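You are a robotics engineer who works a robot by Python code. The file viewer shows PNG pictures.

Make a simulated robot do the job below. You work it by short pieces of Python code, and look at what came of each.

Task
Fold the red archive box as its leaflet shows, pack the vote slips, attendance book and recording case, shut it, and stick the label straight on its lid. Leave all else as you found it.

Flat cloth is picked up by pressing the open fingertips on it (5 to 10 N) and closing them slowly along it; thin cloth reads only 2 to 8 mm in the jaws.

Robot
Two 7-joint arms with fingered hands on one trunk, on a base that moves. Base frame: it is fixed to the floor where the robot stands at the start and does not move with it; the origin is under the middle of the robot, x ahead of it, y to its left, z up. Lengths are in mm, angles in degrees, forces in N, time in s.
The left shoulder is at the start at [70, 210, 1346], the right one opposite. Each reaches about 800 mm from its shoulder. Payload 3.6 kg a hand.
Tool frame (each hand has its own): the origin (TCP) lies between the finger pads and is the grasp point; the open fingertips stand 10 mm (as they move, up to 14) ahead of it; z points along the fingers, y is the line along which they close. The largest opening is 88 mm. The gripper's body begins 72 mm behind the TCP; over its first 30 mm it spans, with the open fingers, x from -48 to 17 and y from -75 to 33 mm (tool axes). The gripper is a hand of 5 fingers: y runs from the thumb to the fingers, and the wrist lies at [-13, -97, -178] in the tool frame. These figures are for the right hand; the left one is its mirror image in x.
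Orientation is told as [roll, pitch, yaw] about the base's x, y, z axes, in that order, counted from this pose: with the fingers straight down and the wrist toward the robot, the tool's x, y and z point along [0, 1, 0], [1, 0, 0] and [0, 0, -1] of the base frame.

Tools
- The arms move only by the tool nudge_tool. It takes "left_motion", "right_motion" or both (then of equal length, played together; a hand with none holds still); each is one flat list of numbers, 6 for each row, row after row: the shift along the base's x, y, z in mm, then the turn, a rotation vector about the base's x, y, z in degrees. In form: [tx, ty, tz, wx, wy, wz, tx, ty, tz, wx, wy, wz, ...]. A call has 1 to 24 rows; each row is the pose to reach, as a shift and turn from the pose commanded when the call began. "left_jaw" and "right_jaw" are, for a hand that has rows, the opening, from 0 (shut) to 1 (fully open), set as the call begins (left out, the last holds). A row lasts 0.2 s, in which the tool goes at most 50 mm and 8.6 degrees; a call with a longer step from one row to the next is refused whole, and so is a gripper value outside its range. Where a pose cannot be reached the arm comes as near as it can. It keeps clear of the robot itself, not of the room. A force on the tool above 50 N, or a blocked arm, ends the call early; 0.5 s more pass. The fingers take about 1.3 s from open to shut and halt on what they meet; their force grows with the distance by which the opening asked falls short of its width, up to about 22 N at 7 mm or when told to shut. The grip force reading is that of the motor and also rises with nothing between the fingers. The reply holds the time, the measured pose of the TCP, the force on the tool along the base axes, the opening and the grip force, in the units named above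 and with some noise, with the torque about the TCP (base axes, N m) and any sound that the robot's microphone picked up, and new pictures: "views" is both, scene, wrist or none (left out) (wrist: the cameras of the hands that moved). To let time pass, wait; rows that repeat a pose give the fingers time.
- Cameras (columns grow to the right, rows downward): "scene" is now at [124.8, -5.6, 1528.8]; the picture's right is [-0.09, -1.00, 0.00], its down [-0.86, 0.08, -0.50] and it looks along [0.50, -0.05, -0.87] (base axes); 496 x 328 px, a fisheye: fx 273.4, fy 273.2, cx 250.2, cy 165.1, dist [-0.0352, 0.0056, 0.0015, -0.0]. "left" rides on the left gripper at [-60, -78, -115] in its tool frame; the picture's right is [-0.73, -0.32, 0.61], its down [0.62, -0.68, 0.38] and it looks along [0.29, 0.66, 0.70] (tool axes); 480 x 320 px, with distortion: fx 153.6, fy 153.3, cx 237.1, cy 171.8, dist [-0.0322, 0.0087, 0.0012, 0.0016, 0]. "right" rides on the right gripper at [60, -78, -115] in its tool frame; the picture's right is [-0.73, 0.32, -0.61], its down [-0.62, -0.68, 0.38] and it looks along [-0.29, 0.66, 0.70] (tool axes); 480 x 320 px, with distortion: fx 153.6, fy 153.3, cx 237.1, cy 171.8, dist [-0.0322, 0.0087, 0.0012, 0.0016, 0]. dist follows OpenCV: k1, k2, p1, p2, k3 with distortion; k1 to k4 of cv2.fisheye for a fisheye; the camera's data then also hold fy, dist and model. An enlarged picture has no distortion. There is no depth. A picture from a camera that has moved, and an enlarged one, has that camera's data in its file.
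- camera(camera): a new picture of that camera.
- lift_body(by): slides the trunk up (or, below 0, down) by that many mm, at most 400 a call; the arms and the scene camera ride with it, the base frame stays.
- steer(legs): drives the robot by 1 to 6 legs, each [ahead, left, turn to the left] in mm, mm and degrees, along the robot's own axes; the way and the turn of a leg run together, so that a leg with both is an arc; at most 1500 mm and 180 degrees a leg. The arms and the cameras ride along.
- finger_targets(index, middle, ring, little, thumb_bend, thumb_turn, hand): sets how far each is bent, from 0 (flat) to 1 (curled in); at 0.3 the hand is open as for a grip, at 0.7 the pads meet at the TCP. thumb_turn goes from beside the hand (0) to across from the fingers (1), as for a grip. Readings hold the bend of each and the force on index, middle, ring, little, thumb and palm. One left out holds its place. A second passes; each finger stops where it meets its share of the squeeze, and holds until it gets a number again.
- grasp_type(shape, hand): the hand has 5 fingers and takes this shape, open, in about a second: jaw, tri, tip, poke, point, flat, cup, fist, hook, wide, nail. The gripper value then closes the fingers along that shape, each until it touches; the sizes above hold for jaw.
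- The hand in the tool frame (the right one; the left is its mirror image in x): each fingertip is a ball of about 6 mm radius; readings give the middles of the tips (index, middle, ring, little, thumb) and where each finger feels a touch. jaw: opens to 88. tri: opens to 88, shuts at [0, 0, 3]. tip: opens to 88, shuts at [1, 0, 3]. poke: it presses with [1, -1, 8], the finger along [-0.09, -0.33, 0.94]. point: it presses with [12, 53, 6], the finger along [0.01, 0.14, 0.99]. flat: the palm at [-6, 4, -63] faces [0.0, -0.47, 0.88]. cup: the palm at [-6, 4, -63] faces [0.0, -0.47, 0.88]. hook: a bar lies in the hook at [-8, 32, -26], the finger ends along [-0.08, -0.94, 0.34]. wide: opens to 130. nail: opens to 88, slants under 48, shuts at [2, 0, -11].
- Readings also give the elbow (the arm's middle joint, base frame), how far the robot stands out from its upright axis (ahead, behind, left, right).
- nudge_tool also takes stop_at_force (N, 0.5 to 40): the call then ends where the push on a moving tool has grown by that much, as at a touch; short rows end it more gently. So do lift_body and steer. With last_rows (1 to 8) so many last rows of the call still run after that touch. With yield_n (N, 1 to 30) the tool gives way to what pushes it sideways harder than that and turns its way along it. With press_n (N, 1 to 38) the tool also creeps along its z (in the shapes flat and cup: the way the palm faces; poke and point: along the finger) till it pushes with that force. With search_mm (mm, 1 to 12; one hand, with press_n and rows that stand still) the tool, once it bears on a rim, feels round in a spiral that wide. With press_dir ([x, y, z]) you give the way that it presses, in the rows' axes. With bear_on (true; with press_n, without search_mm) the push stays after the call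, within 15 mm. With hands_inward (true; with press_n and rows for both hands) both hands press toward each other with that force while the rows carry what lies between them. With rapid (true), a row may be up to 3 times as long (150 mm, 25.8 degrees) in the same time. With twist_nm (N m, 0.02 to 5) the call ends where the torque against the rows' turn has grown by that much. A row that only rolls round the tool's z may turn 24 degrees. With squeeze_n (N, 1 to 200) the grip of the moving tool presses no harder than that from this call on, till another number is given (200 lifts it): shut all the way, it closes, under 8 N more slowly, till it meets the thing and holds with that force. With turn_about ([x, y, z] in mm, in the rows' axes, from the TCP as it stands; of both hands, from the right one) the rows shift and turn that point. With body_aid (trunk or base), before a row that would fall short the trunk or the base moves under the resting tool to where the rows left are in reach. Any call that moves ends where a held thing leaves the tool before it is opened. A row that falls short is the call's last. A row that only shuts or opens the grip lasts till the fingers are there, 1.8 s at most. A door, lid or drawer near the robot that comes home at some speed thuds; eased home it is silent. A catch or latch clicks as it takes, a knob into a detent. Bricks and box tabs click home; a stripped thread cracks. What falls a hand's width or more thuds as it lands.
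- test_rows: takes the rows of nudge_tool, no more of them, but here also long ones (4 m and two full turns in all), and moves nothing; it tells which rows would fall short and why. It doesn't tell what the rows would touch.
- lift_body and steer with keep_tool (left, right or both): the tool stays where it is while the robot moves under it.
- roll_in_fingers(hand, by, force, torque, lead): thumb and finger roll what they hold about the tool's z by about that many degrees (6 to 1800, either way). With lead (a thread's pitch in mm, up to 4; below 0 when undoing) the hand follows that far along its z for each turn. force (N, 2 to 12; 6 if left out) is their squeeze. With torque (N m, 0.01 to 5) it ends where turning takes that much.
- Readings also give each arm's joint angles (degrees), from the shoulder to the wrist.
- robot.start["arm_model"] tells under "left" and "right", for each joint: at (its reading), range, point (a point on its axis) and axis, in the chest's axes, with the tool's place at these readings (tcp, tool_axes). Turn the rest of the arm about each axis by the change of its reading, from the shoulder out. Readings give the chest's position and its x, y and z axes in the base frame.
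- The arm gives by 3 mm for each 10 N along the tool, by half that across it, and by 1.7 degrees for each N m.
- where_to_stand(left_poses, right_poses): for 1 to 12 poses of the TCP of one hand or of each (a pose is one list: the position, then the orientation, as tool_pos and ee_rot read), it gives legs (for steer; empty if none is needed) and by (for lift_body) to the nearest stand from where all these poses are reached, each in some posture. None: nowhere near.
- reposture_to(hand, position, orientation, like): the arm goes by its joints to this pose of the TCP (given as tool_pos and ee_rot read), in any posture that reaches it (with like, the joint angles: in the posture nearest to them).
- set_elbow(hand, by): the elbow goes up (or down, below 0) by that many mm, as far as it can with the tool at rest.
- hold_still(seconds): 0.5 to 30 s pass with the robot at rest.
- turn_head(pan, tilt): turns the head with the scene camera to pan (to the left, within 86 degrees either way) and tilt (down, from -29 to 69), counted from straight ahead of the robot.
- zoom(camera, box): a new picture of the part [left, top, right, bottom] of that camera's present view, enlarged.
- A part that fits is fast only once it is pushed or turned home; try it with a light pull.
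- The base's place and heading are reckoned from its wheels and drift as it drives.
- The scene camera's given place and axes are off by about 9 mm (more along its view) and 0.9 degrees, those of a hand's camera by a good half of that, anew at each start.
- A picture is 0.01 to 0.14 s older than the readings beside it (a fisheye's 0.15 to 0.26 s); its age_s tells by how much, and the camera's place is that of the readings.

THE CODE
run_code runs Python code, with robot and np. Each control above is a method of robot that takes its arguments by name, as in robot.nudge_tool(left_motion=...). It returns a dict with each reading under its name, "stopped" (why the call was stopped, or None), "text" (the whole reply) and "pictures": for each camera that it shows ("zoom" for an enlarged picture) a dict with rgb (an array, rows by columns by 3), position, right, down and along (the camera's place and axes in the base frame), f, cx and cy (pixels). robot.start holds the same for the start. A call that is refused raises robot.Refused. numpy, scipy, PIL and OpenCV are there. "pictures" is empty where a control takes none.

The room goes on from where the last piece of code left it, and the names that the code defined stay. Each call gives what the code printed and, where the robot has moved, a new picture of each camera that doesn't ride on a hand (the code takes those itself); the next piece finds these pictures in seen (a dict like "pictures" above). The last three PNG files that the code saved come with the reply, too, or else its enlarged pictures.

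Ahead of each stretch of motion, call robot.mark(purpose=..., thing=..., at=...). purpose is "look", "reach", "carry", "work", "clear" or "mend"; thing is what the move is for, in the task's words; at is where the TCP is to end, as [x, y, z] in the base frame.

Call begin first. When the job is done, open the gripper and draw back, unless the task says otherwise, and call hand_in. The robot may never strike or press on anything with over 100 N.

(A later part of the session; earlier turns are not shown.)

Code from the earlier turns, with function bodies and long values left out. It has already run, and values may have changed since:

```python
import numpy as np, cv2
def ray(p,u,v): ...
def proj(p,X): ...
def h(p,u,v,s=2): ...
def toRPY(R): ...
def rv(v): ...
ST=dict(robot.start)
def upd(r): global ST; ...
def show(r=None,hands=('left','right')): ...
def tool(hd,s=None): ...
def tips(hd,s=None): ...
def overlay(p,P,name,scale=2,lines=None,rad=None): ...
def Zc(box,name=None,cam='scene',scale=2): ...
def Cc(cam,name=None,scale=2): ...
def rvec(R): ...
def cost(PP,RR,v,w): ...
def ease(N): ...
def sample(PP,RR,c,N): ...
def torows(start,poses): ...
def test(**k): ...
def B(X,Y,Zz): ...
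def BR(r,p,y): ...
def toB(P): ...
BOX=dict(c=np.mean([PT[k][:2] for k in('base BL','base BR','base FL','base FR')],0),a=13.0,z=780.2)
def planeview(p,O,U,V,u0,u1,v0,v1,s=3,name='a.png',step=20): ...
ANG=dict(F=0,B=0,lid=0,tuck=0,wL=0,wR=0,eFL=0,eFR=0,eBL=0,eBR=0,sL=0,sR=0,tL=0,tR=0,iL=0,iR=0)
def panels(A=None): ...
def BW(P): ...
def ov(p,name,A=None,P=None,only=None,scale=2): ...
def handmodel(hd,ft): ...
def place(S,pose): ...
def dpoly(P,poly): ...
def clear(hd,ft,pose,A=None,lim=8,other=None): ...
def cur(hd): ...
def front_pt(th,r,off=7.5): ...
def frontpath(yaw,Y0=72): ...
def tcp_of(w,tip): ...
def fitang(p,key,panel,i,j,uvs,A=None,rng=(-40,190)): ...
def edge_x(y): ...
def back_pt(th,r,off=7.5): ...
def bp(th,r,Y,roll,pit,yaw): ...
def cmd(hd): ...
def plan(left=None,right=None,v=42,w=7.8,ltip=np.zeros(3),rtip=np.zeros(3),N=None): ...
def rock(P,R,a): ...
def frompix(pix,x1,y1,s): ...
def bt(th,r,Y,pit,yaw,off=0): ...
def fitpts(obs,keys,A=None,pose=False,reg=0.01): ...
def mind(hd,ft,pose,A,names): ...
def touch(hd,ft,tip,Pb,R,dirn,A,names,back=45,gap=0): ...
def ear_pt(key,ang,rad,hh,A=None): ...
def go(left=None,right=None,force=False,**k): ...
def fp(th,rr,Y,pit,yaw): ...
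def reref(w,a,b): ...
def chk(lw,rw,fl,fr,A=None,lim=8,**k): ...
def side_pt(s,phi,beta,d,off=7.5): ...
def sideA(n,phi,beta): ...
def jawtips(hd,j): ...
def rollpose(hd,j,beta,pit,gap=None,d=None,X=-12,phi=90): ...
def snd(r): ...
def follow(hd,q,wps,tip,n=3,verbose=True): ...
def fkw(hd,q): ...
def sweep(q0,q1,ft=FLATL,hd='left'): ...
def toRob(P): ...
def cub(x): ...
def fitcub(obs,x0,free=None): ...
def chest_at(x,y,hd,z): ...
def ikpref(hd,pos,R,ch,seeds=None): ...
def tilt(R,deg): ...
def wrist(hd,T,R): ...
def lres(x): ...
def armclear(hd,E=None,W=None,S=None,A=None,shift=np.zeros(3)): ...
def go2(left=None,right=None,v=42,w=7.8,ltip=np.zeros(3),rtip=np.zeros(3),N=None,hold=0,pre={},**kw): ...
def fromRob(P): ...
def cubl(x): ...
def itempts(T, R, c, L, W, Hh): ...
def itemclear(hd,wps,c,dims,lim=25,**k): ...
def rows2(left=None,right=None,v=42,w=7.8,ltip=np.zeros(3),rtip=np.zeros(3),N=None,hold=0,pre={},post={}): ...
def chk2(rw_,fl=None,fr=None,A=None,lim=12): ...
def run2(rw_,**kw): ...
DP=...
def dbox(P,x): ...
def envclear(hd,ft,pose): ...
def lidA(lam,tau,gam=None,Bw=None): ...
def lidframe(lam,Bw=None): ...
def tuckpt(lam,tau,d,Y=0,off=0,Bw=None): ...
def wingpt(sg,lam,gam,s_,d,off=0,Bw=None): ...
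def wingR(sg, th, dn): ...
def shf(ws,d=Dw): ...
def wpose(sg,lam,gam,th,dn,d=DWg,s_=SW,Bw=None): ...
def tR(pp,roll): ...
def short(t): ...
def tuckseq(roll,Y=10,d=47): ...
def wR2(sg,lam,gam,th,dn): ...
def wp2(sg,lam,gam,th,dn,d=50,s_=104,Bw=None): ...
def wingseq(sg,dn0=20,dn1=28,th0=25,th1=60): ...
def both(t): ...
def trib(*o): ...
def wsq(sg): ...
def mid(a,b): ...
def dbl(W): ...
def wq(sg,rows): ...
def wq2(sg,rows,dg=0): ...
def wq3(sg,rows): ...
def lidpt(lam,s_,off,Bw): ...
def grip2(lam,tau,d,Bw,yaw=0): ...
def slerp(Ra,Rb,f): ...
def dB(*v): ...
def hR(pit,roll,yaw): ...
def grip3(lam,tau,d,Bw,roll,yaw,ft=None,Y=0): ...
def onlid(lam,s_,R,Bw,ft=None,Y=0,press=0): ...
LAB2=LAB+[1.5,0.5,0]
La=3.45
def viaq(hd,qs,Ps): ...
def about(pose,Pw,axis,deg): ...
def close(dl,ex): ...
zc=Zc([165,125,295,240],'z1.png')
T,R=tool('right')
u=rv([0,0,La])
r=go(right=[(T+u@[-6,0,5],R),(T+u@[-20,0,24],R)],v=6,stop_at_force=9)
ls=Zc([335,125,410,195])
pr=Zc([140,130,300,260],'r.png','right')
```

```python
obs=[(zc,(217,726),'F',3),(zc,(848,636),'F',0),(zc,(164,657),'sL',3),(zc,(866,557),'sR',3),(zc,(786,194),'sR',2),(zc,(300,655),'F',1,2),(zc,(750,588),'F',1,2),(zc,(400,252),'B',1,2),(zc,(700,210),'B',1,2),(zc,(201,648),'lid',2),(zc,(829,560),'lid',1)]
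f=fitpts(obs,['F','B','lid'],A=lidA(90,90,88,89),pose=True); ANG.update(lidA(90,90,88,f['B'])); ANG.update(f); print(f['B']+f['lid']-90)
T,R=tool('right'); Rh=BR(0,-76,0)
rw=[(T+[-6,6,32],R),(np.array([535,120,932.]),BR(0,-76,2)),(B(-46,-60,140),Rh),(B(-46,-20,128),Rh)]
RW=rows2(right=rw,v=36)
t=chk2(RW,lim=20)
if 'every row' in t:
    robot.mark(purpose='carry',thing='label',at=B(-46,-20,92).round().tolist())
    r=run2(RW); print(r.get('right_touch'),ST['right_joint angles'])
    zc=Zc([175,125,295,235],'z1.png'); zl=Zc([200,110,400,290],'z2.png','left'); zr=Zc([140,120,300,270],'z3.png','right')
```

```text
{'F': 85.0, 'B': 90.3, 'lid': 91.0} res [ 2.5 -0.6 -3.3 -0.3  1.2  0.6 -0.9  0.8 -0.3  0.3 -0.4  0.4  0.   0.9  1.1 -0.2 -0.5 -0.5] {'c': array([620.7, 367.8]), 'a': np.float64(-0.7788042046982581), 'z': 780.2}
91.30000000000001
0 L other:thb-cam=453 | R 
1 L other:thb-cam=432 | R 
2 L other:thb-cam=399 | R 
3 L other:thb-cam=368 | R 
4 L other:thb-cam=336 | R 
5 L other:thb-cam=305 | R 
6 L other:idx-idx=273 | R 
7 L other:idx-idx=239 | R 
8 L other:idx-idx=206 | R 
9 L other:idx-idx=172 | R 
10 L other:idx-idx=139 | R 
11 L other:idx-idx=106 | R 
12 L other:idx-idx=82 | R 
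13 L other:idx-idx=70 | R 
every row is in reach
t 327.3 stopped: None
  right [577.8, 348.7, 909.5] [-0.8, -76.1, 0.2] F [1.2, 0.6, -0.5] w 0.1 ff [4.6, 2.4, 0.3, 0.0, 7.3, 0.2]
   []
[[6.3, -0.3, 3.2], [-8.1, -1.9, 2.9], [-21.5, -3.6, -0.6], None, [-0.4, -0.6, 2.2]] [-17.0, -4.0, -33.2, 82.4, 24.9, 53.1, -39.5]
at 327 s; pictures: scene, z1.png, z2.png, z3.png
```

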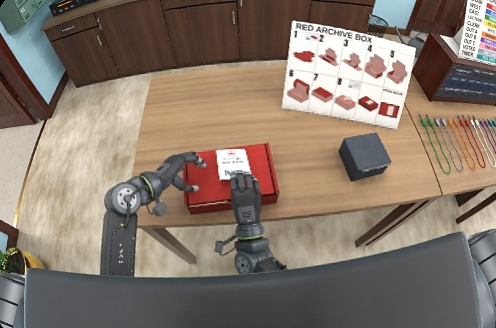

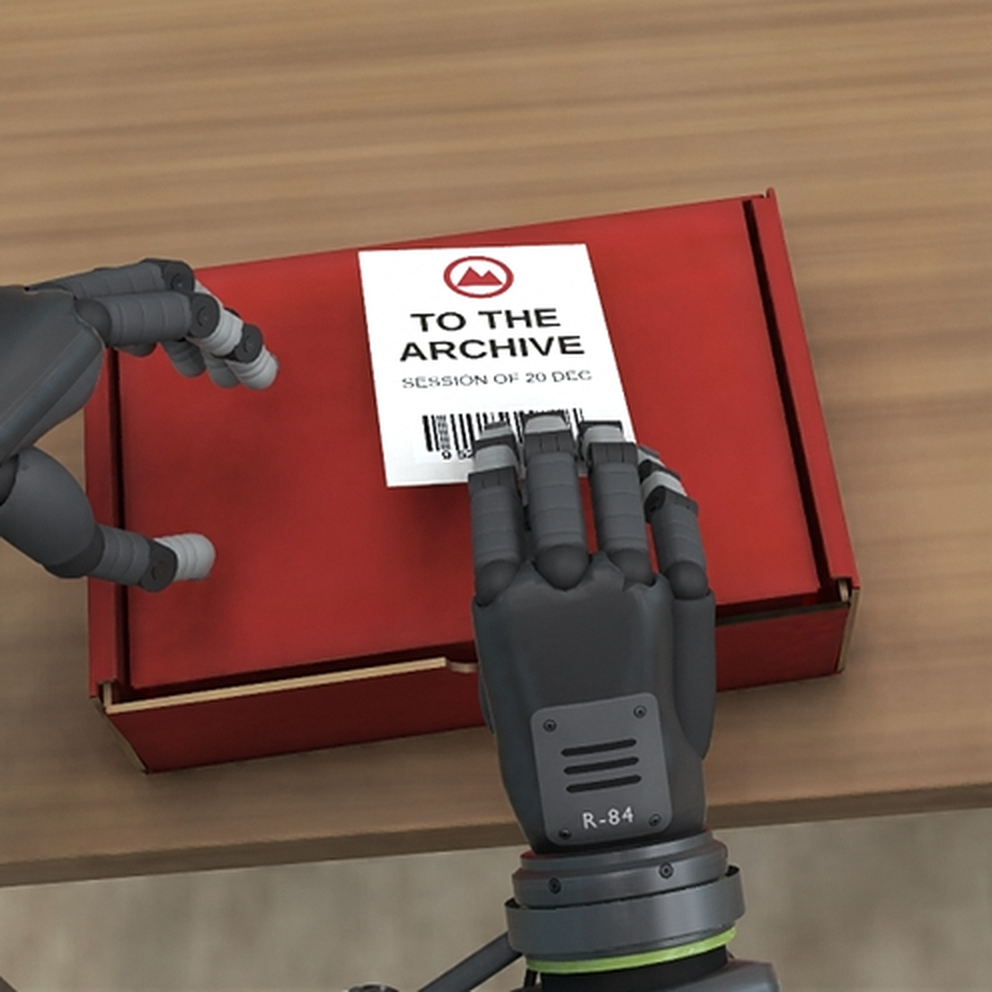

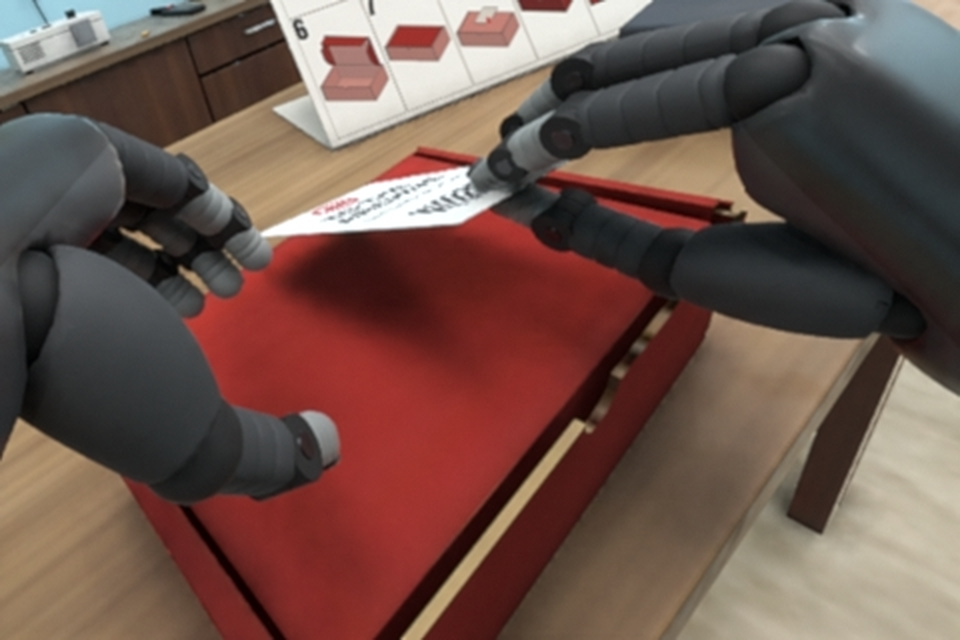

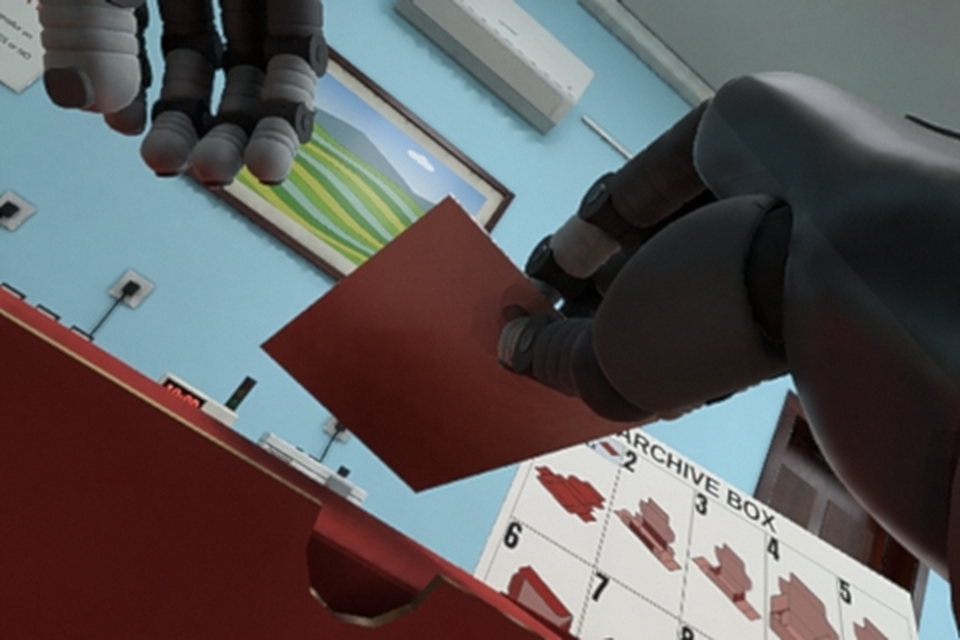

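```python
T,R=tool('right'); print(T,toB(T),R.round(3))
print(toB(tips('right')).round(1))
print(toB(tips('left')).round(1))
ps=Cc('scene','s.png'); pl=Cc('left','l.png'); pr=Cc('right','r.png')
for p in (ps,pl,pr): print(toB(p['position']).round(1), proj(p,[T,B(0,-20,110)]).round(0))
```

```text
[577.8 348.7 909.5] [-42.7 -19.7 129.3] [[ 0.   0.2  1. ]
 [ 1.   0.  -0. ]
 [-0.   1.  -0.2]]
[[-38.8 -14.5 131.7]
 [-38.9 -28.8 130.9]
 [-42.9 -42.9 130.7]
 [-52.6 -54.9 131.8]
 [-42.3 -18.6 124.3]]
[[ -3.1  55.1 135.1]
 [  2.2  64.6 127.7]
 [ 10.3  75.9 122.9]
 [ 17.7  91.  126.4]
 [-50.6  81.2 112.1]]
[-338.   -19.8  702.3] [[236. 176.]
 [235. 165.]]
[-131.3  119.4  219.3] [[307. 159.]
 [279. 166.]]
[-182.4   37.6   75.5] [[233. 196.]
 [208. 212.]]
at 327 s; pictures: s.png, l.png, r.png
```

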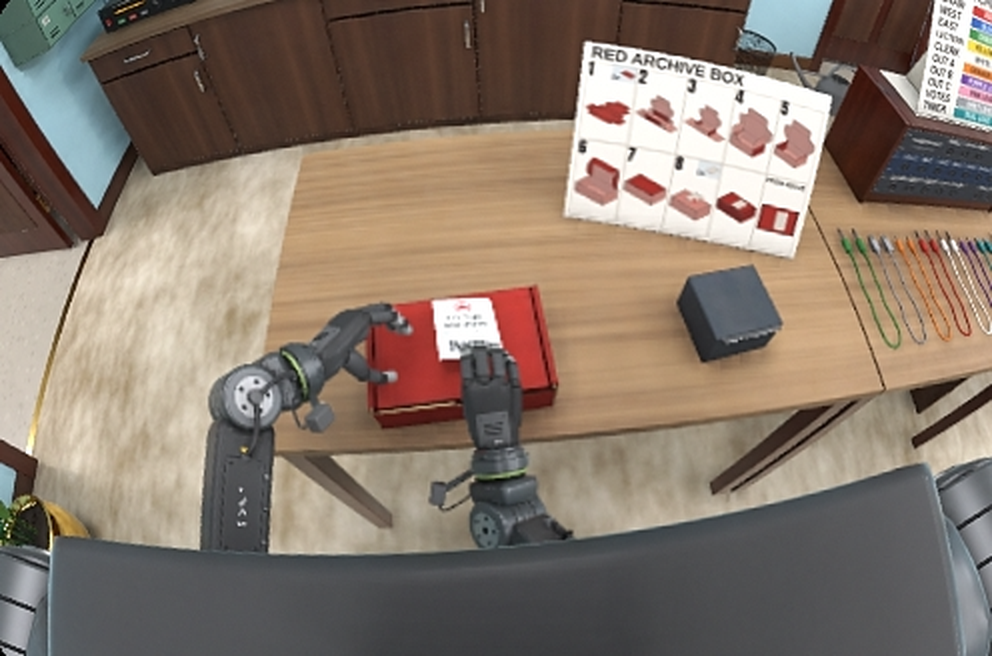

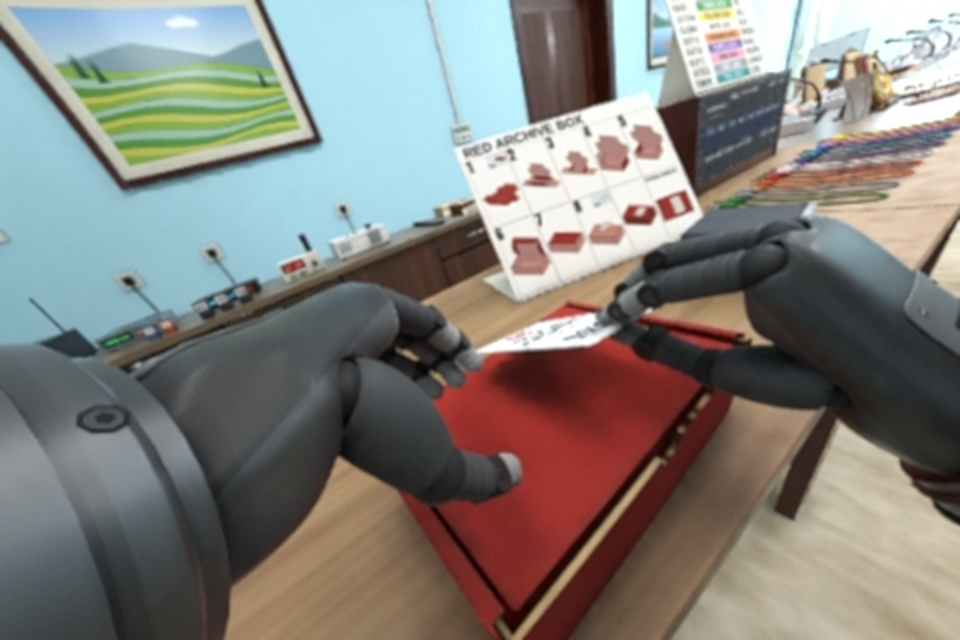

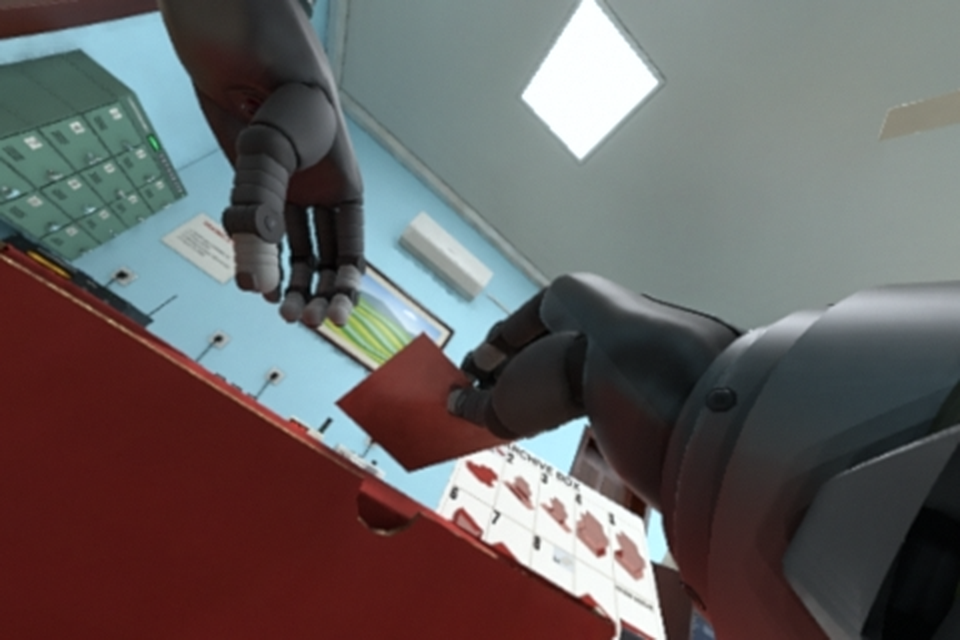

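```python
zc=Zc([205,138,265,188],'zc.png','scene'); zl=Zc([230,140,320,200],'zl.png','left'); zr=Zc([160,155,280,245],'zr.png','right')
for p in (zc,zl,zr): print(p['rgb'].shape,p['f'])
```

```text
(496, 496, 3) 1850.3
(320, 480, 3) 810.9
(320, 480, 3) 538.0
at 327 s; pictures: zc.png, zl.png, zr.png
```

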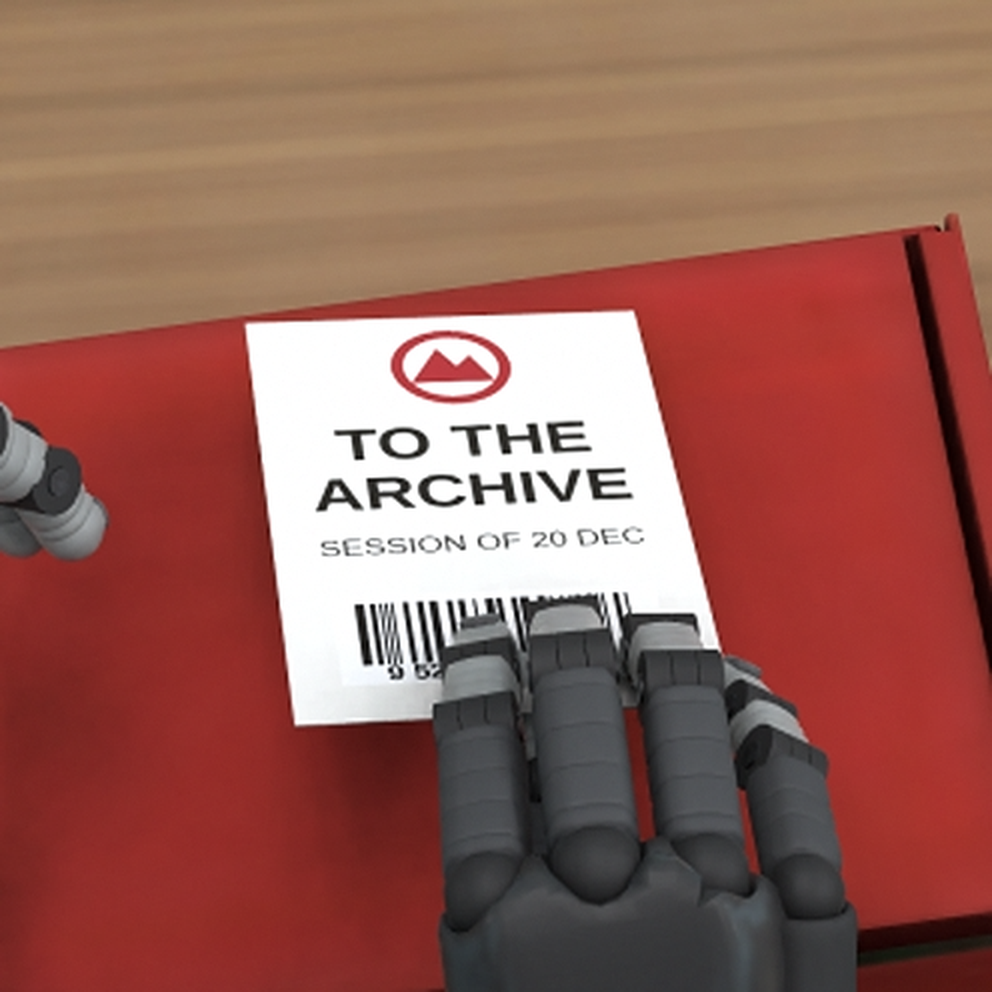

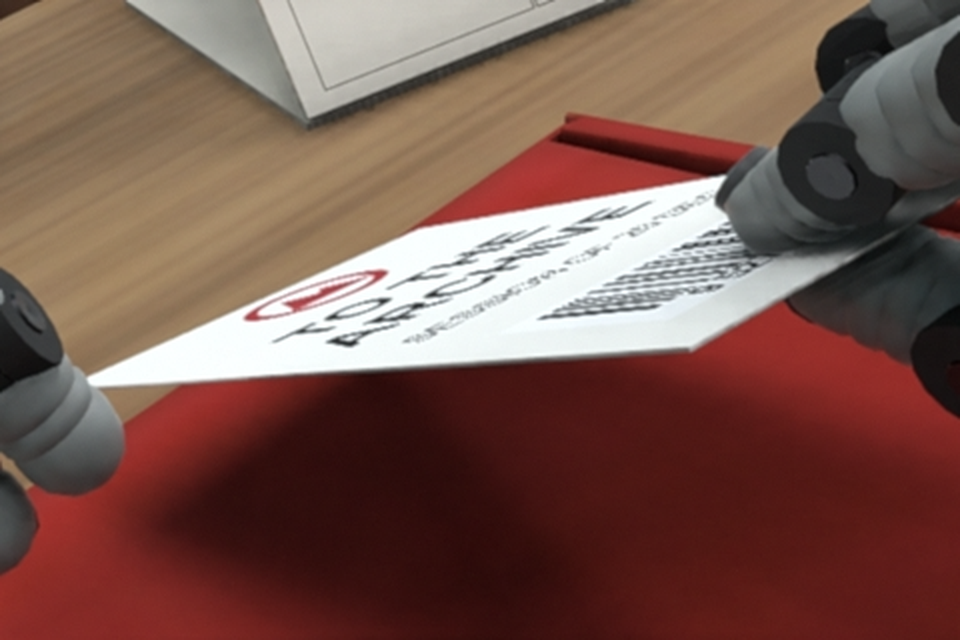

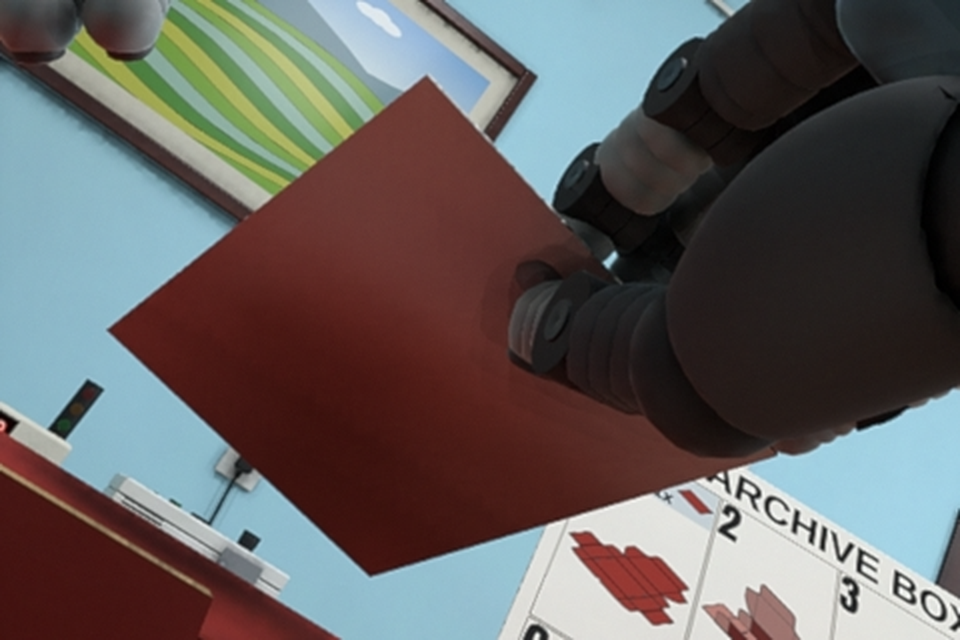

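```python
from scipy.optimize import least_squares
from scipy.spatial.transform import Rotation as Rot
print(trib((zc,294,725),(zl,692,350),(zr,427,75)))
for nm,o in dict(FL=[(zc,294,725),(zl,692,350),(zr,427,75)],BL=[(zc,245,323),(zl,87,382),(zr,107,329)],BR_=[(zc,635,311),(zl,412,230),(zr,370,576)]).items():
    X,res=trib(*o); print(nm,toB(X).round(1),res)
def labc(q,L=114,W=77):
    Rm=rv([0,0,BOX['a']])@Rot.from_euler('xyz',q[3:6],degrees=True).as_matrix(); c=B(*q[:3])
    return {k:c+Rm@np.array([a*L/2,b*W/2,0]) for k,(a,b) in dict(FL=(-1,1),BL=(1,1),BR=(1,-1),FR=(-1,-1)).items()}
def raydist(p,u,v,X):
    o,r=ray(*h(p,u,v)); d=X-o; return d-r*(d@r)
def edged(p,u,v,A_,B_):
    o,r=ray(*h(p,u,v)); n=np.cross(r,B_-A_); n/=np.linalg.norm(n); return (A_-o)@n
def fitlab(P,E,q0,free=False,offs=()):
    def f(q):
        c=labc(q,*(q[6:8] if free else (114,77))); out=[]
        for k,p,u,v in P: out+=list(raydist(p,u,v,c[k]))
        for a,b,p,u,v in E: out.append(edged(p,u,v,c[a],c[b]))
        return out
    s=least_squares(f,list(q0)+([114,77] if free else [])); return s.x,np.abs(s.fun).max()
P=[('FL',zc,294,725),('BL',zc,245,323),('BR',zc,635,311),('FL',zl,692,350),('BL',zl,87,382),('BR',zl,412,230),('FL',zr,427,75),('BL',zr,107,329),('BR',zr,370,576)]
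E=[('BR','FR',zc,720,648),('BR','FR',zl,724,177),('FL','FR',zl,800,292),('BR','FR',zr,775,456),('FL','FR',zr,610,275),('FL','FR',zc,432,720)]
for fr in (False,True):
    q,e=fitlab(P,E,[0,-20,115,9,15,0],fr); print(q.round(1),e.round(1))
for cams in ([zc],[zl],[zr],[zc,zl],[zc,zr],[zl,zr]):
    q,e=fitlab([x for x in P if any(x[1] is c for c in cams)],[x for x in E if any(x[2] is c for c in cams)],[0,-20,115,9,15,0]); print(len(cams),q.round(1),e.round(1))
zb=Zc([175,130,290,220],'zb.png','scene')
ov(zb,'zbo.png',ANG)
zf=Zc([330,75,410,135],'zf.png','scene')
```

```text
(array([569.5, 386.6, 917. ]), [2.2, 1.9, 0.4])
FL [-51.5  18.1 136.8] [2.2, 1.9, 0.4]
BL [54.5 21.4 99.6] [3.1, 3.8, 1.3]
BR_ [ 55.4 -52.6  87.3] [0.8, 0.8, 0.1]
[  1.7 -17.6 111.9   9.5  19.2   2.3] 4.5
[  1.5 -17.4 112.    9.4  19.1   2.1 113.1  74.8] 3.6
1 [  5.3 -16.4 108.6   9.7  19.1   2.2] 0.2
1 [ 12.5 -30.8 101.4   9.1  17.7   4.2] 0.5
1 [  4.6 -18.2 112.6   9.6  19.8   2.8] 0.2
2 [  1.6 -17.7 111.9   9.7  19.1   2.1] 4.3
2 [  3.1 -17.1 112.2   9.9  19.4   2.4] 1.2
2 [  0.1 -18.  111.7   8.9  19.2   2.5] 4.0
at 327 s; pictures: zb.png, zbo.png, zf.png
```

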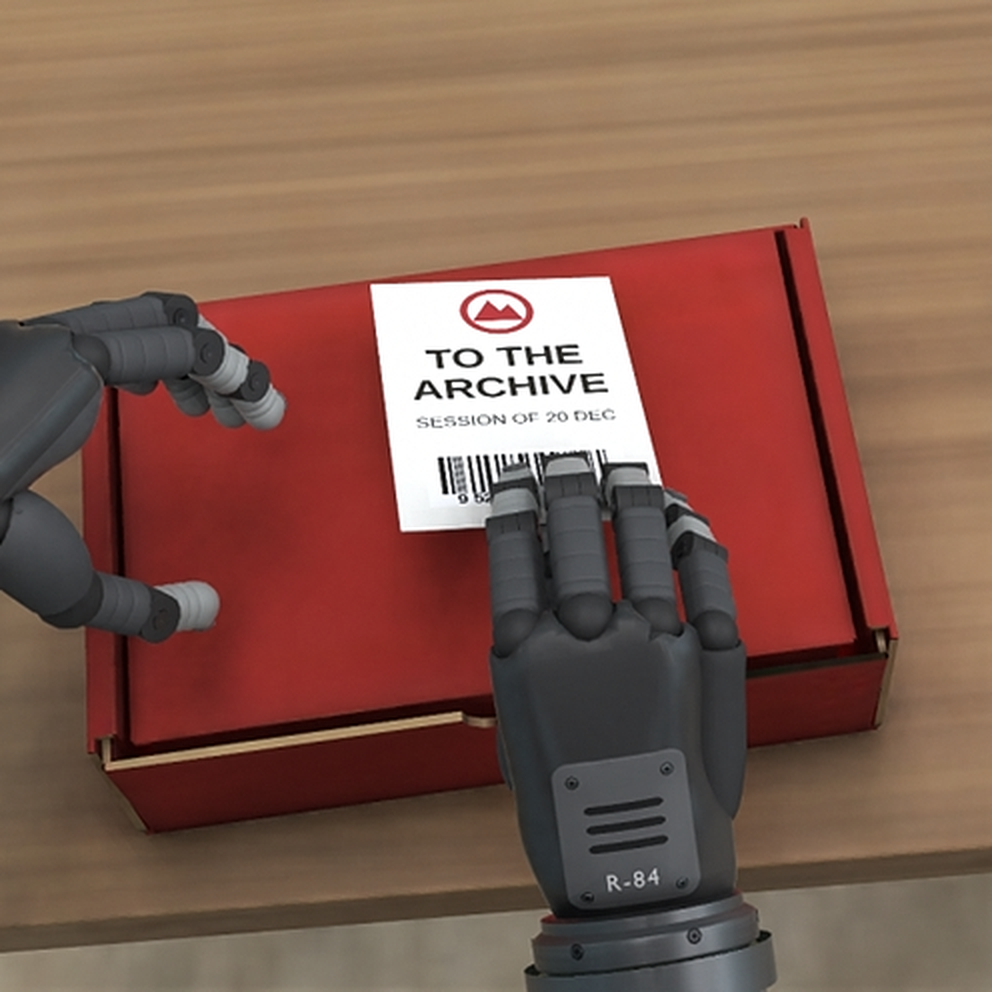

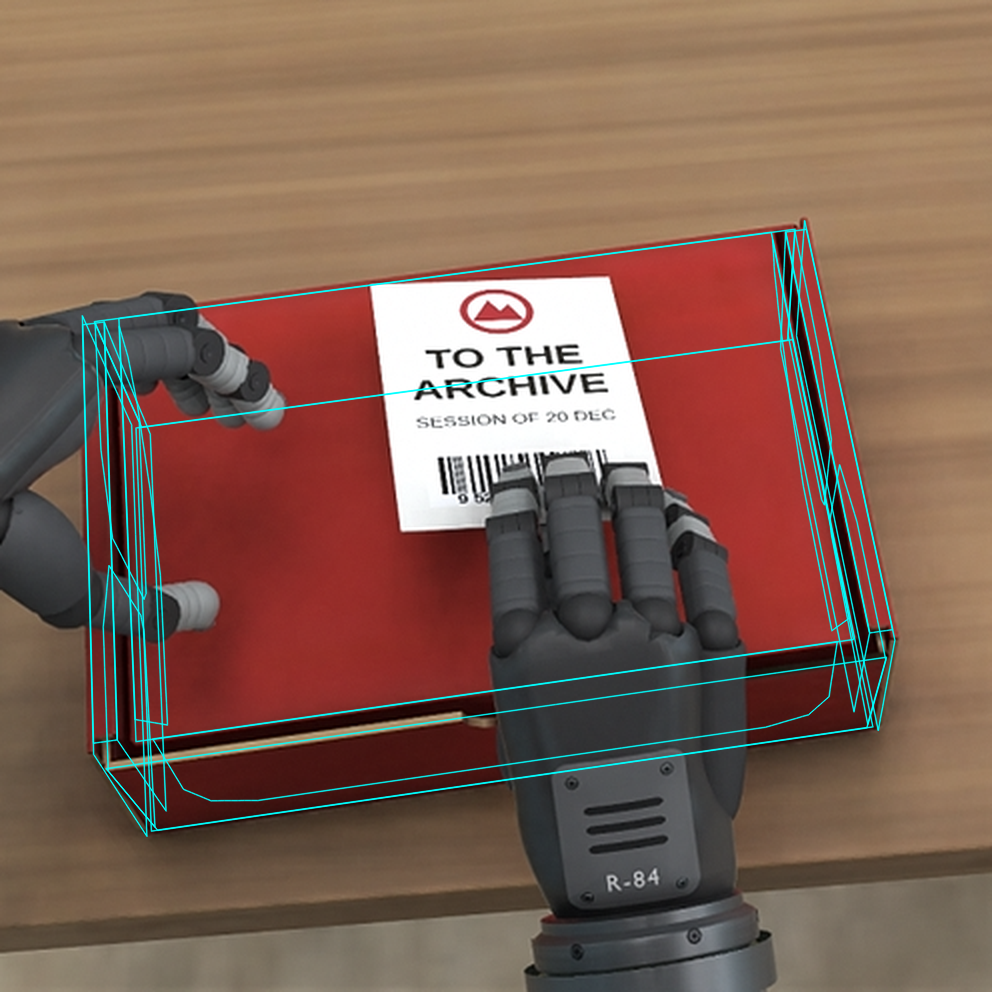

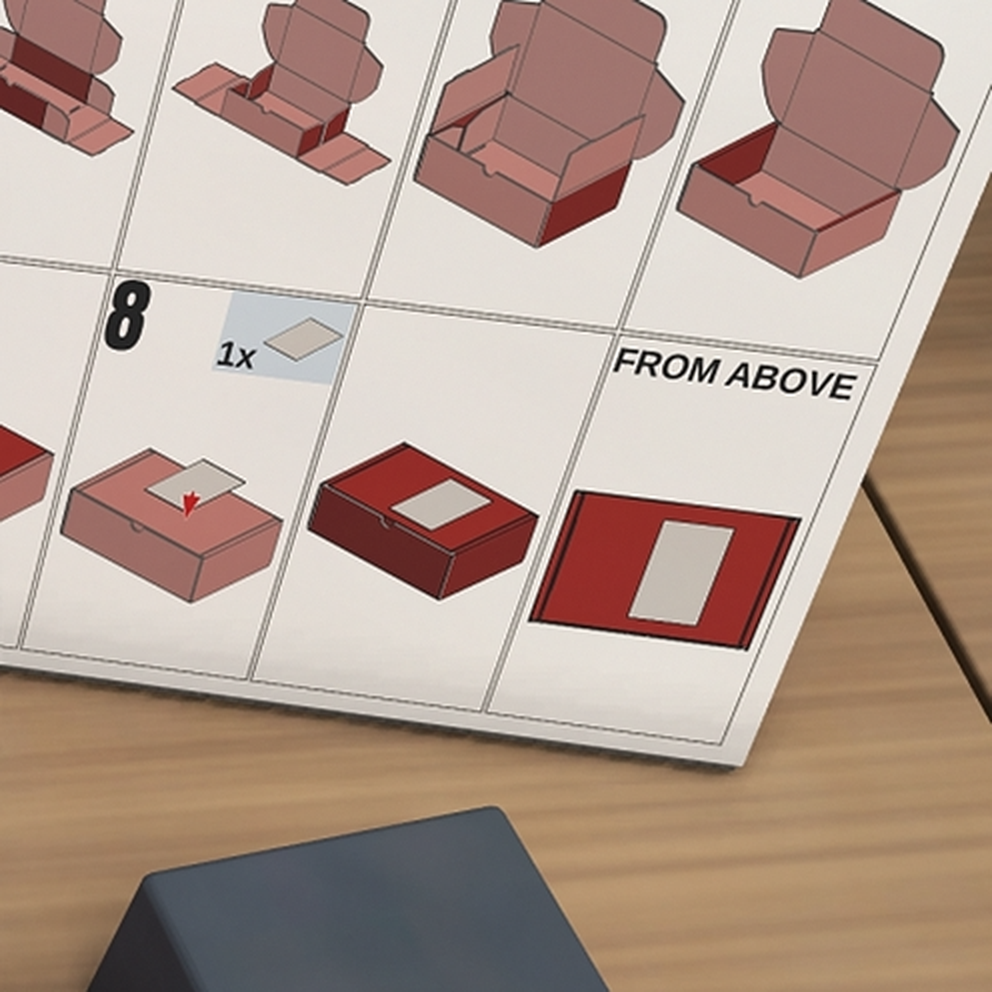

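```python
qL=np.array([3.0,-17.1,111.3,9.7,19.2,2.3])
T,R=tool('right')
RL=rv([0,0,BOX['a']])@Rot.from_euler('xyz',qL[3:],degrees=True).as_matrix(); cL=B(*qL[:3])
LAB=dict(R=R.T@RL,c=R.T@(cL-T))
print(LAB, 'tips in label frame\n',((tips('right')-cL)@RL).round(1))
def labpose(th,gap,Xf=57.5,Y=-20,roll=0,yaw=0,Zl=74.8):
    Rl=rv([0,0,BOX['a']+yaw])@rv([0,th,0])@rv([roll,0,0]); c=B(Xf,Y,Zl+gap)-Rl@np.array([57,0,0])
    Rt=Rl@LAB['R'].T; return (c-Rt@LAB['c'],Rt)
fr=np.array(ST['right_fingertips']); fl=np.array(ST['left_fingertips'])
for th in (19,17,15,13,11):
    p=labpose(th,0); print(th,toB(p[0]).round(1),np.round(toRPY(p[1]),1),clear('right',fr,p,ANG,lim=25), toB(fr@p[1].T+p[0])[4].round(1))
    f2=fr.copy(); f2[4,1]-=6; print('     open', clear('right',f2,p,ANG,lim=25))
print(lidpt(91,15,-1.5,None),lidpt(91,130,-1.5,None))
print(ST['right_finger bends'] if 'right_finger bends' in ST else [k for k in ST if k.startswith('right')])
print({k:ST[k] for k in ST if k.startswith('right')})
```

```text
{'R': array([[ 0. ,  1. , -0.2],
       [-0.1,  0.2,  1. ],
       [ 1. , -0. ,  0.1]]), 'c': array([ 2.5, -6.5, 48.7])} tips in label frame
 [[-46.1   5.1   4.8]
 [-46.4  -9.1   6.2]
 [-50.7 -23.1   6.9]
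 [-60.6 -34.9   6.6]
 [-47.   -0.1  -2.7]]
19 [-42.2 -20.4 111.3] [-35.  -73.5  34.1] F:thb=20 F:thbS=5 lid:thb=15 lid:thbS=13 tuck:thb=18 tuck:thbS=13 [-41.7 -20.1 106.1]
     open F:thb=15 F:thbS=3 lid:thb=11 lid:thbS=10 tuck:thb=13 tuck:thbS=10
17 [-43.4 -20.4 107.8] [-39.4 -75.1  38.4] F:thb=17 F:thbS=0 lid:thb=11 lid:thbS=8 tuck:thb=14 tuck:thbS=8 [-42.8 -20.1 102.6]
     open F:thb=12 F:thbS=-1 lid:thb=6 lid:thbS=5 tuck:thb=9 tuck:thbS=5
15 [-44.5 -20.4 104.2] [-44.9 -76.6  43.8] F:thb=14 F:thbS=-4 lid:thb=7 lid:thbS=4 tuck:thb=10 tuck:thbS=4 [-43.7 -20.1  99.1]
     open F:thb=10 F:thbS=-5 lid:thb=2 lid:thbS=1 tuck:thb=6 tuck:thbS=1
13 [-45.4 -20.4 100.7] [-51.7 -78.   50.3] F:thb=11 F:thbS=-7 lid:idx=24 lid:thb=3 lid:thbS=0 tuck:thb=7 tuck:thbS=0 [-44.5 -20.1  95.6]
     open F:thb=8 F:thbS=-10 lid:idx=24 lid:thb=-2 lid:thbS=-4 tuck:thb=2 tuck:thbS=-4
11 [-46.3 -20.4  97.1] [-59.9 -79.1  58.4] F:thb=10 F:thbS=-9 lid:idx=21 lid:mid=22 lid:ring=24 lid:thb=-1 lid:thbS=-4 tuck:thb=4 tuck:thbS=-4 [-45.1 -20.1  92. ]
     open F:thb=8 F:thbS=-11 lid:idx=21 lid:mid=22 lid:ring=24 lid:thb=-6 lid:thbS=-8 tuck:thb=0 tuck:thbS=-8
[59.7  0.  71.7] [-55.3   0.   69.7]
['right_tool_pos', 'right_ee_rot', 'right_ft_force', 'right_torque', 'right_gripper_width', 'right_finger_force', 'right_shape', 'right_bend', 'right_finger forces', 'right_fingertips', 'right_joint angles', 'right_elbow', "right joints allow a turn about the tool's z of", 'right_touch', 'right_mean force', 'right_still pressing with', 'right hand out of reach, approached as far as the arm can']
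{'right_tool_pos': [577.8, 348.7, 909.5], 'right_ee_rot': [-0.8, -76.1, 0.2], 'right_ft_force': [1.2, 0.6, -0.5], 'right_torque': [-0.02, 0.0, -0.04], 'right_gripper_width': 0.1, 'right_finger_force': 9.3, 'right_shape': 'jaw', 'right_bend': [0.71, 0.71, 0.72, 0.72, 0.7, 1.0], 'right_finger forces': [4.6, 2.4, 0.3, 0.0, 7.3, 0.2], 'right_fingertips': [[5.1, 3.3, 3.2], [-9.2, 2.4, 3.3], [-23.2, 1.2, -0.6], [-35.2, -0.1, -10.3], [1.1, -4.8, 1.6]], 'right_joint angles': [-17.0, -4.0, -33.2, 82.4, 24.9, 53.1, -39.5], 'right_elbow': [156.3, 188.9, 981.6], "right joints allow a turn about the tool's z of": [10.0, -190.0], 'right_touch': [[6.3, -0.3, 3.2], [-8.1, -1.9, 2.9], [-21.5, -3.6, -0.6], None, [-0.4, -0.6, 2.2]], 'right_mean force': [-0.03, -0.23, 1.76], 'right_still pressing with': 17, 'right hand out of reach, approached as far as the arm can': "row 2 (row 2: the arm would meet the robot's body; short by 5.0 mm and 1.0 degrees)"}
at 327 s; pictures: none, as the robot has not moved
```

```python
pR1=labpose(19.5,3); pR0=labpose(19.5,-0.5)
def pinpose(R,j,X,Y=-20,th=19.5,gap=0):
    ft=jawtips('left',j); Rb=rv([0,0,-BOX['a']])@R; F=ft@Rb.T
    n=np.array([np.sin(np.radians(th)),0,np.cos(np.radians(th))]); mid=(F[0]+F[4])/2
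    Pz=74.8+(57.5-X)*np.tan(np.radians(th)); P=np.array([X,Y,Pz])+n*(6+gap)
    T=P-mid; return (B(*T),R),F+T,(F+T-np.array([X,Y,Pz]))@n-6
stL=cmd('left')
for pit in (0,-10,-20):
  for roll in (0,-6):
    for yaw in (-85,-70):
        R=hR(pit,roll,yaw); p,F,d=pinpose(R,0.35,44)
        t=robot.test_rows(left_motion=torows(stL,[p]))['text']
        o=clear('left',jawtips('left',0.35),p,ANG,lim=0,other=place(handmodel('right',fr),pR0))
        print(pit,roll,yaw,'gap',d.round(1),'idx',F[0].round(0),'thb',F[4].round(0),o,'|',t.split('\n')[0][:150])
```

```text
0 0 -85 gap [-0.4  4.  11.7 26.4  0.4] idx [ 46. -42.  85.] thb [46.  2. 85.] other:thbS-idx=69 | every row is in reach
0 0 -70 gap [ 1.5  5.7 13.  27.5 -1.5] idx [ 51. -41.  85.] thb [41.  1. 85.] other:thbS-idx=61 | every row is in reach
0 -6 -85 gap [-0.2  2.8  9.2 22.9  0.2] idx [ 46. -42.  85.] thb [46.  2. 85.] other:thbS-idx=74 | every row is in reach
0 -6 -70 gap [ 1.7  4.5 10.6 24.  -1.7] idx [ 51. -41.  85.] thb [41.  1. 85.] other:thbS-idx=65 | every row is in reach
-10 0 -85 gap [-0.5  6.1 15.8 31.7  0.5] idx [ 46. -42.  85.] thb [46.  2. 86.] other:thbS-midS=59 | every row is in reach
-10 0 -70 gap [ 2.3  8.6 17.8 33.4 -2.3] idx [ 51. -41.  86.] thb [41.  1. 85.] other:cam-idxS=46 | every row is in reach
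-10 -6 -85 gap [-0.2  5.1 13.5 28.8  0.2] idx [ 46. -42.  85.] thb [46.  2. 85.] other:thbS-idx=66 | every row is in reach
-10 -6 -70 gap [ 2.5  7.6 15.6 30.4 -2.5] idx [ 51. -41.  86.] thb [41.  1. 84.] other:cam-idxS=57 | every row is in reach
-20 0 -85 gap [-0.5  8.1 19.4 36.1  0.5] idx [ 46. -42.  85.] thb [46.  2. 86.] other:thbS-midS=46 | every row is in reach
-20 0 -70 gap [ 3.1 11.3 22.  38.3 -3.1] idx [ 51. -41.  87.] thb [41.  1. 84.] other:cam-idxS=31 | every row is in reach
-20 -6 -85 gap [-0.3  7.1 17.4 33.8  0.3] idx [ 46. -42.  85.] thb [46.  2. 85.] other:thbS-midS=54 | every row is in reach
-20 -6 -70 gap [ 3.2 10.3 20.1 35.9 -3.2] idx [ 51. -41.  87.] thb [41.  1. 83.] other:cam-idxS=41 | every row is in reach
at 327 s; pictures: scene
```

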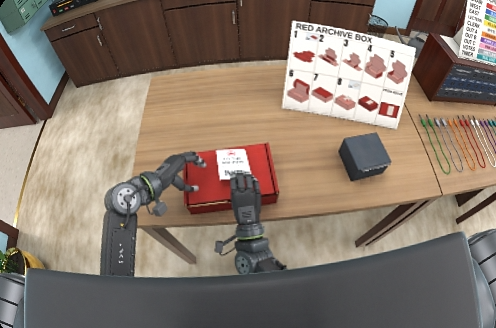

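```python
RP=hR(0,0,-85); JP=0.35
hov,_,_=pinpose(RP,JP,44,gap=16)
Tl,Rl=cmd('left')
wl=[(B(22,32,128),slerp(Rl,RP,0.55)),hov]
RW=rows2(left=wl,right=[pR1],v=35,w=7.8,hold=0)
chk2(RW,fl=jawtips('left',JP),A=ANG,lim=10)
# clearance of left hand to the label
for i,(L,Rr) in enumerate(zip(RW['left'][1],RW['right'][1])):
    Rl_=Rr[1]@LAB['R']; c=Rr[0]+Rr[1]@LAB['c']; out=[]
    for j in (0.52,JP):
        W=place(handmodel('left',jawtips('left',j)),L); Q=(W[:,:3]-c)@Rl_
        d=np.linalg.norm(np.c_[np.maximum(abs(Q[:,0])-57,0),np.maximum(abs(Q[:,1])-38.5,0),Q[:,2]],axis=1)-W[:,3]; out.append(round(d.min(),1))
    print(i,out)
```

```text
0 L other:idx-idx=64 | R 
1 L other:idx-idx=61 | R 
2 L other:idx-idx=59 | R 
3 L other:idx-idx=59 | R 
4 L other:idx-idx=59 | R 
5 L other:idx-idx=62 | R 
6 L other:idx-idx=65 | R 
7 L other:idx-mid=71 | R 
8 L other:thbS-idx=75 | R F:thbS=10
9 L other:thbS-idx=77 | R F:thbS=9
every row is in reach
0 [np.float64(28.3), np.float64(29.6)]
1 [np.float64(24.2), np.float64(24.6)]
2 [np.float64(22.6), np.float64(21.4)]
3 [np.float64(24.3), np.float64(21.3)]
4 [np.float64(28.1), np.float64(24.7)]
5 [np.float64(27.9), np.float64(23.8)]
6 [np.float64(21.4), np.float64(18.6)]
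7 [np.float64(15.1), np.float64(14.9)]
8 [np.float64(13.0), np.float64(13.6)]
9 [np.float64(12.3), np.float64(12.6)]
at 327 s; pictures: scene
```

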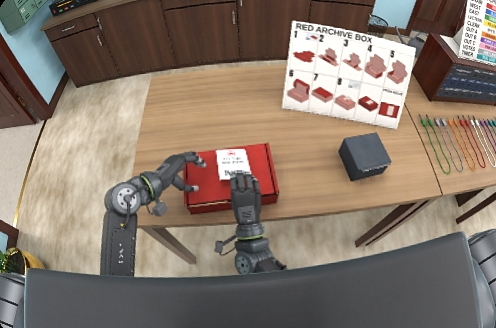

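```python
robot.mark(purpose='carry',thing='label',at=[float(x) for x in pR1[0].round(1)])
r=run2(RW,left_jaw=JP)
print(toB(tips('left')).round(1)); print(ST['right_finger forces'],ST['left_joint angles'])
def labnow():
    T,R=tool('right'); c=T+R@LAB['c']; Rl=R@LAB['R']
    return [c+Rl@np.array([a*57,b*38.5,0]) for a,b in [(-1,1),(1,1),(1,-1),(-1,-1),(-1,1)]]
tgt=[B(0.5+a*57,-20+b*38.5,73.8+a) for a,b in [(-1,1),(1,1),(1,-1),(-1,-1),(-1,1)]]
zc=Zc([205,138,265,188],'zc.png','scene'); overlay(zc,None,'zc.png',lines=[labnow(),tgt])
pl=Cc('left'); uv=proj(pl,labnow()); print(uv.round(0))
def zbox(p,P,m=10):
    uv=proj(p,P); a=uv.min(0)-m; b=uv.max(0)+m; H,W=p['rgb'].shape[:2]
    return [int(max(a[0],0)),int(max(a[1],0)),int(min(b[0],W-1)),int(min(b[1],H-1))]
zl=Zc(zbox(pl,labnow()+tgt),'zl.png','left'); overlay(zl,None,'zl.png',lines=[labnow(),tgt])
pr=Cc('right'); zr=Zc(zbox(pr,labnow()+tgt),'zr.png','right'); overlay(zr,None,'zr.png',lines=[labnow(),tgt])
```

```text
t 330.4 stopped: None
  left [673.7, 348.4, 883.6] [-0.1, 0.2, -85.9] F [-0.1, 1.4, 0.4] w 29.8 ff [0.1, 0.0, 0.0, 0.1, 0.1, 0.0]
  right [577.8, 345.5, 895.8] [-33.6, -72.9, 32.8] F [-0.4, 0.4, -0.2] w 0.1 ff [4.3, 2.0, 0.7, 0.1, 7.0, 0.0]
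   []
[[ 50.4 -40.7  99.4]
 [ 64.3 -38.3 101.5]
 [ 77.4 -39.1 101.6]
 [ 91.7 -40.3 114. ]
 [ 51.4   2.9 100.4]]
[4.3, 2.0, 0.7, 0.1, 7.0, 0.0] [37.3, 17.9, -46.5, 79.9, -116.4, 69.4, 133.4]
[[391. 159.]
 [262. 243.]
 [241. 180.]
 [311.  97.]
 [391. 159.]]
at 330 s; pictures: scene, zc.png, zl.png, zr.png
```

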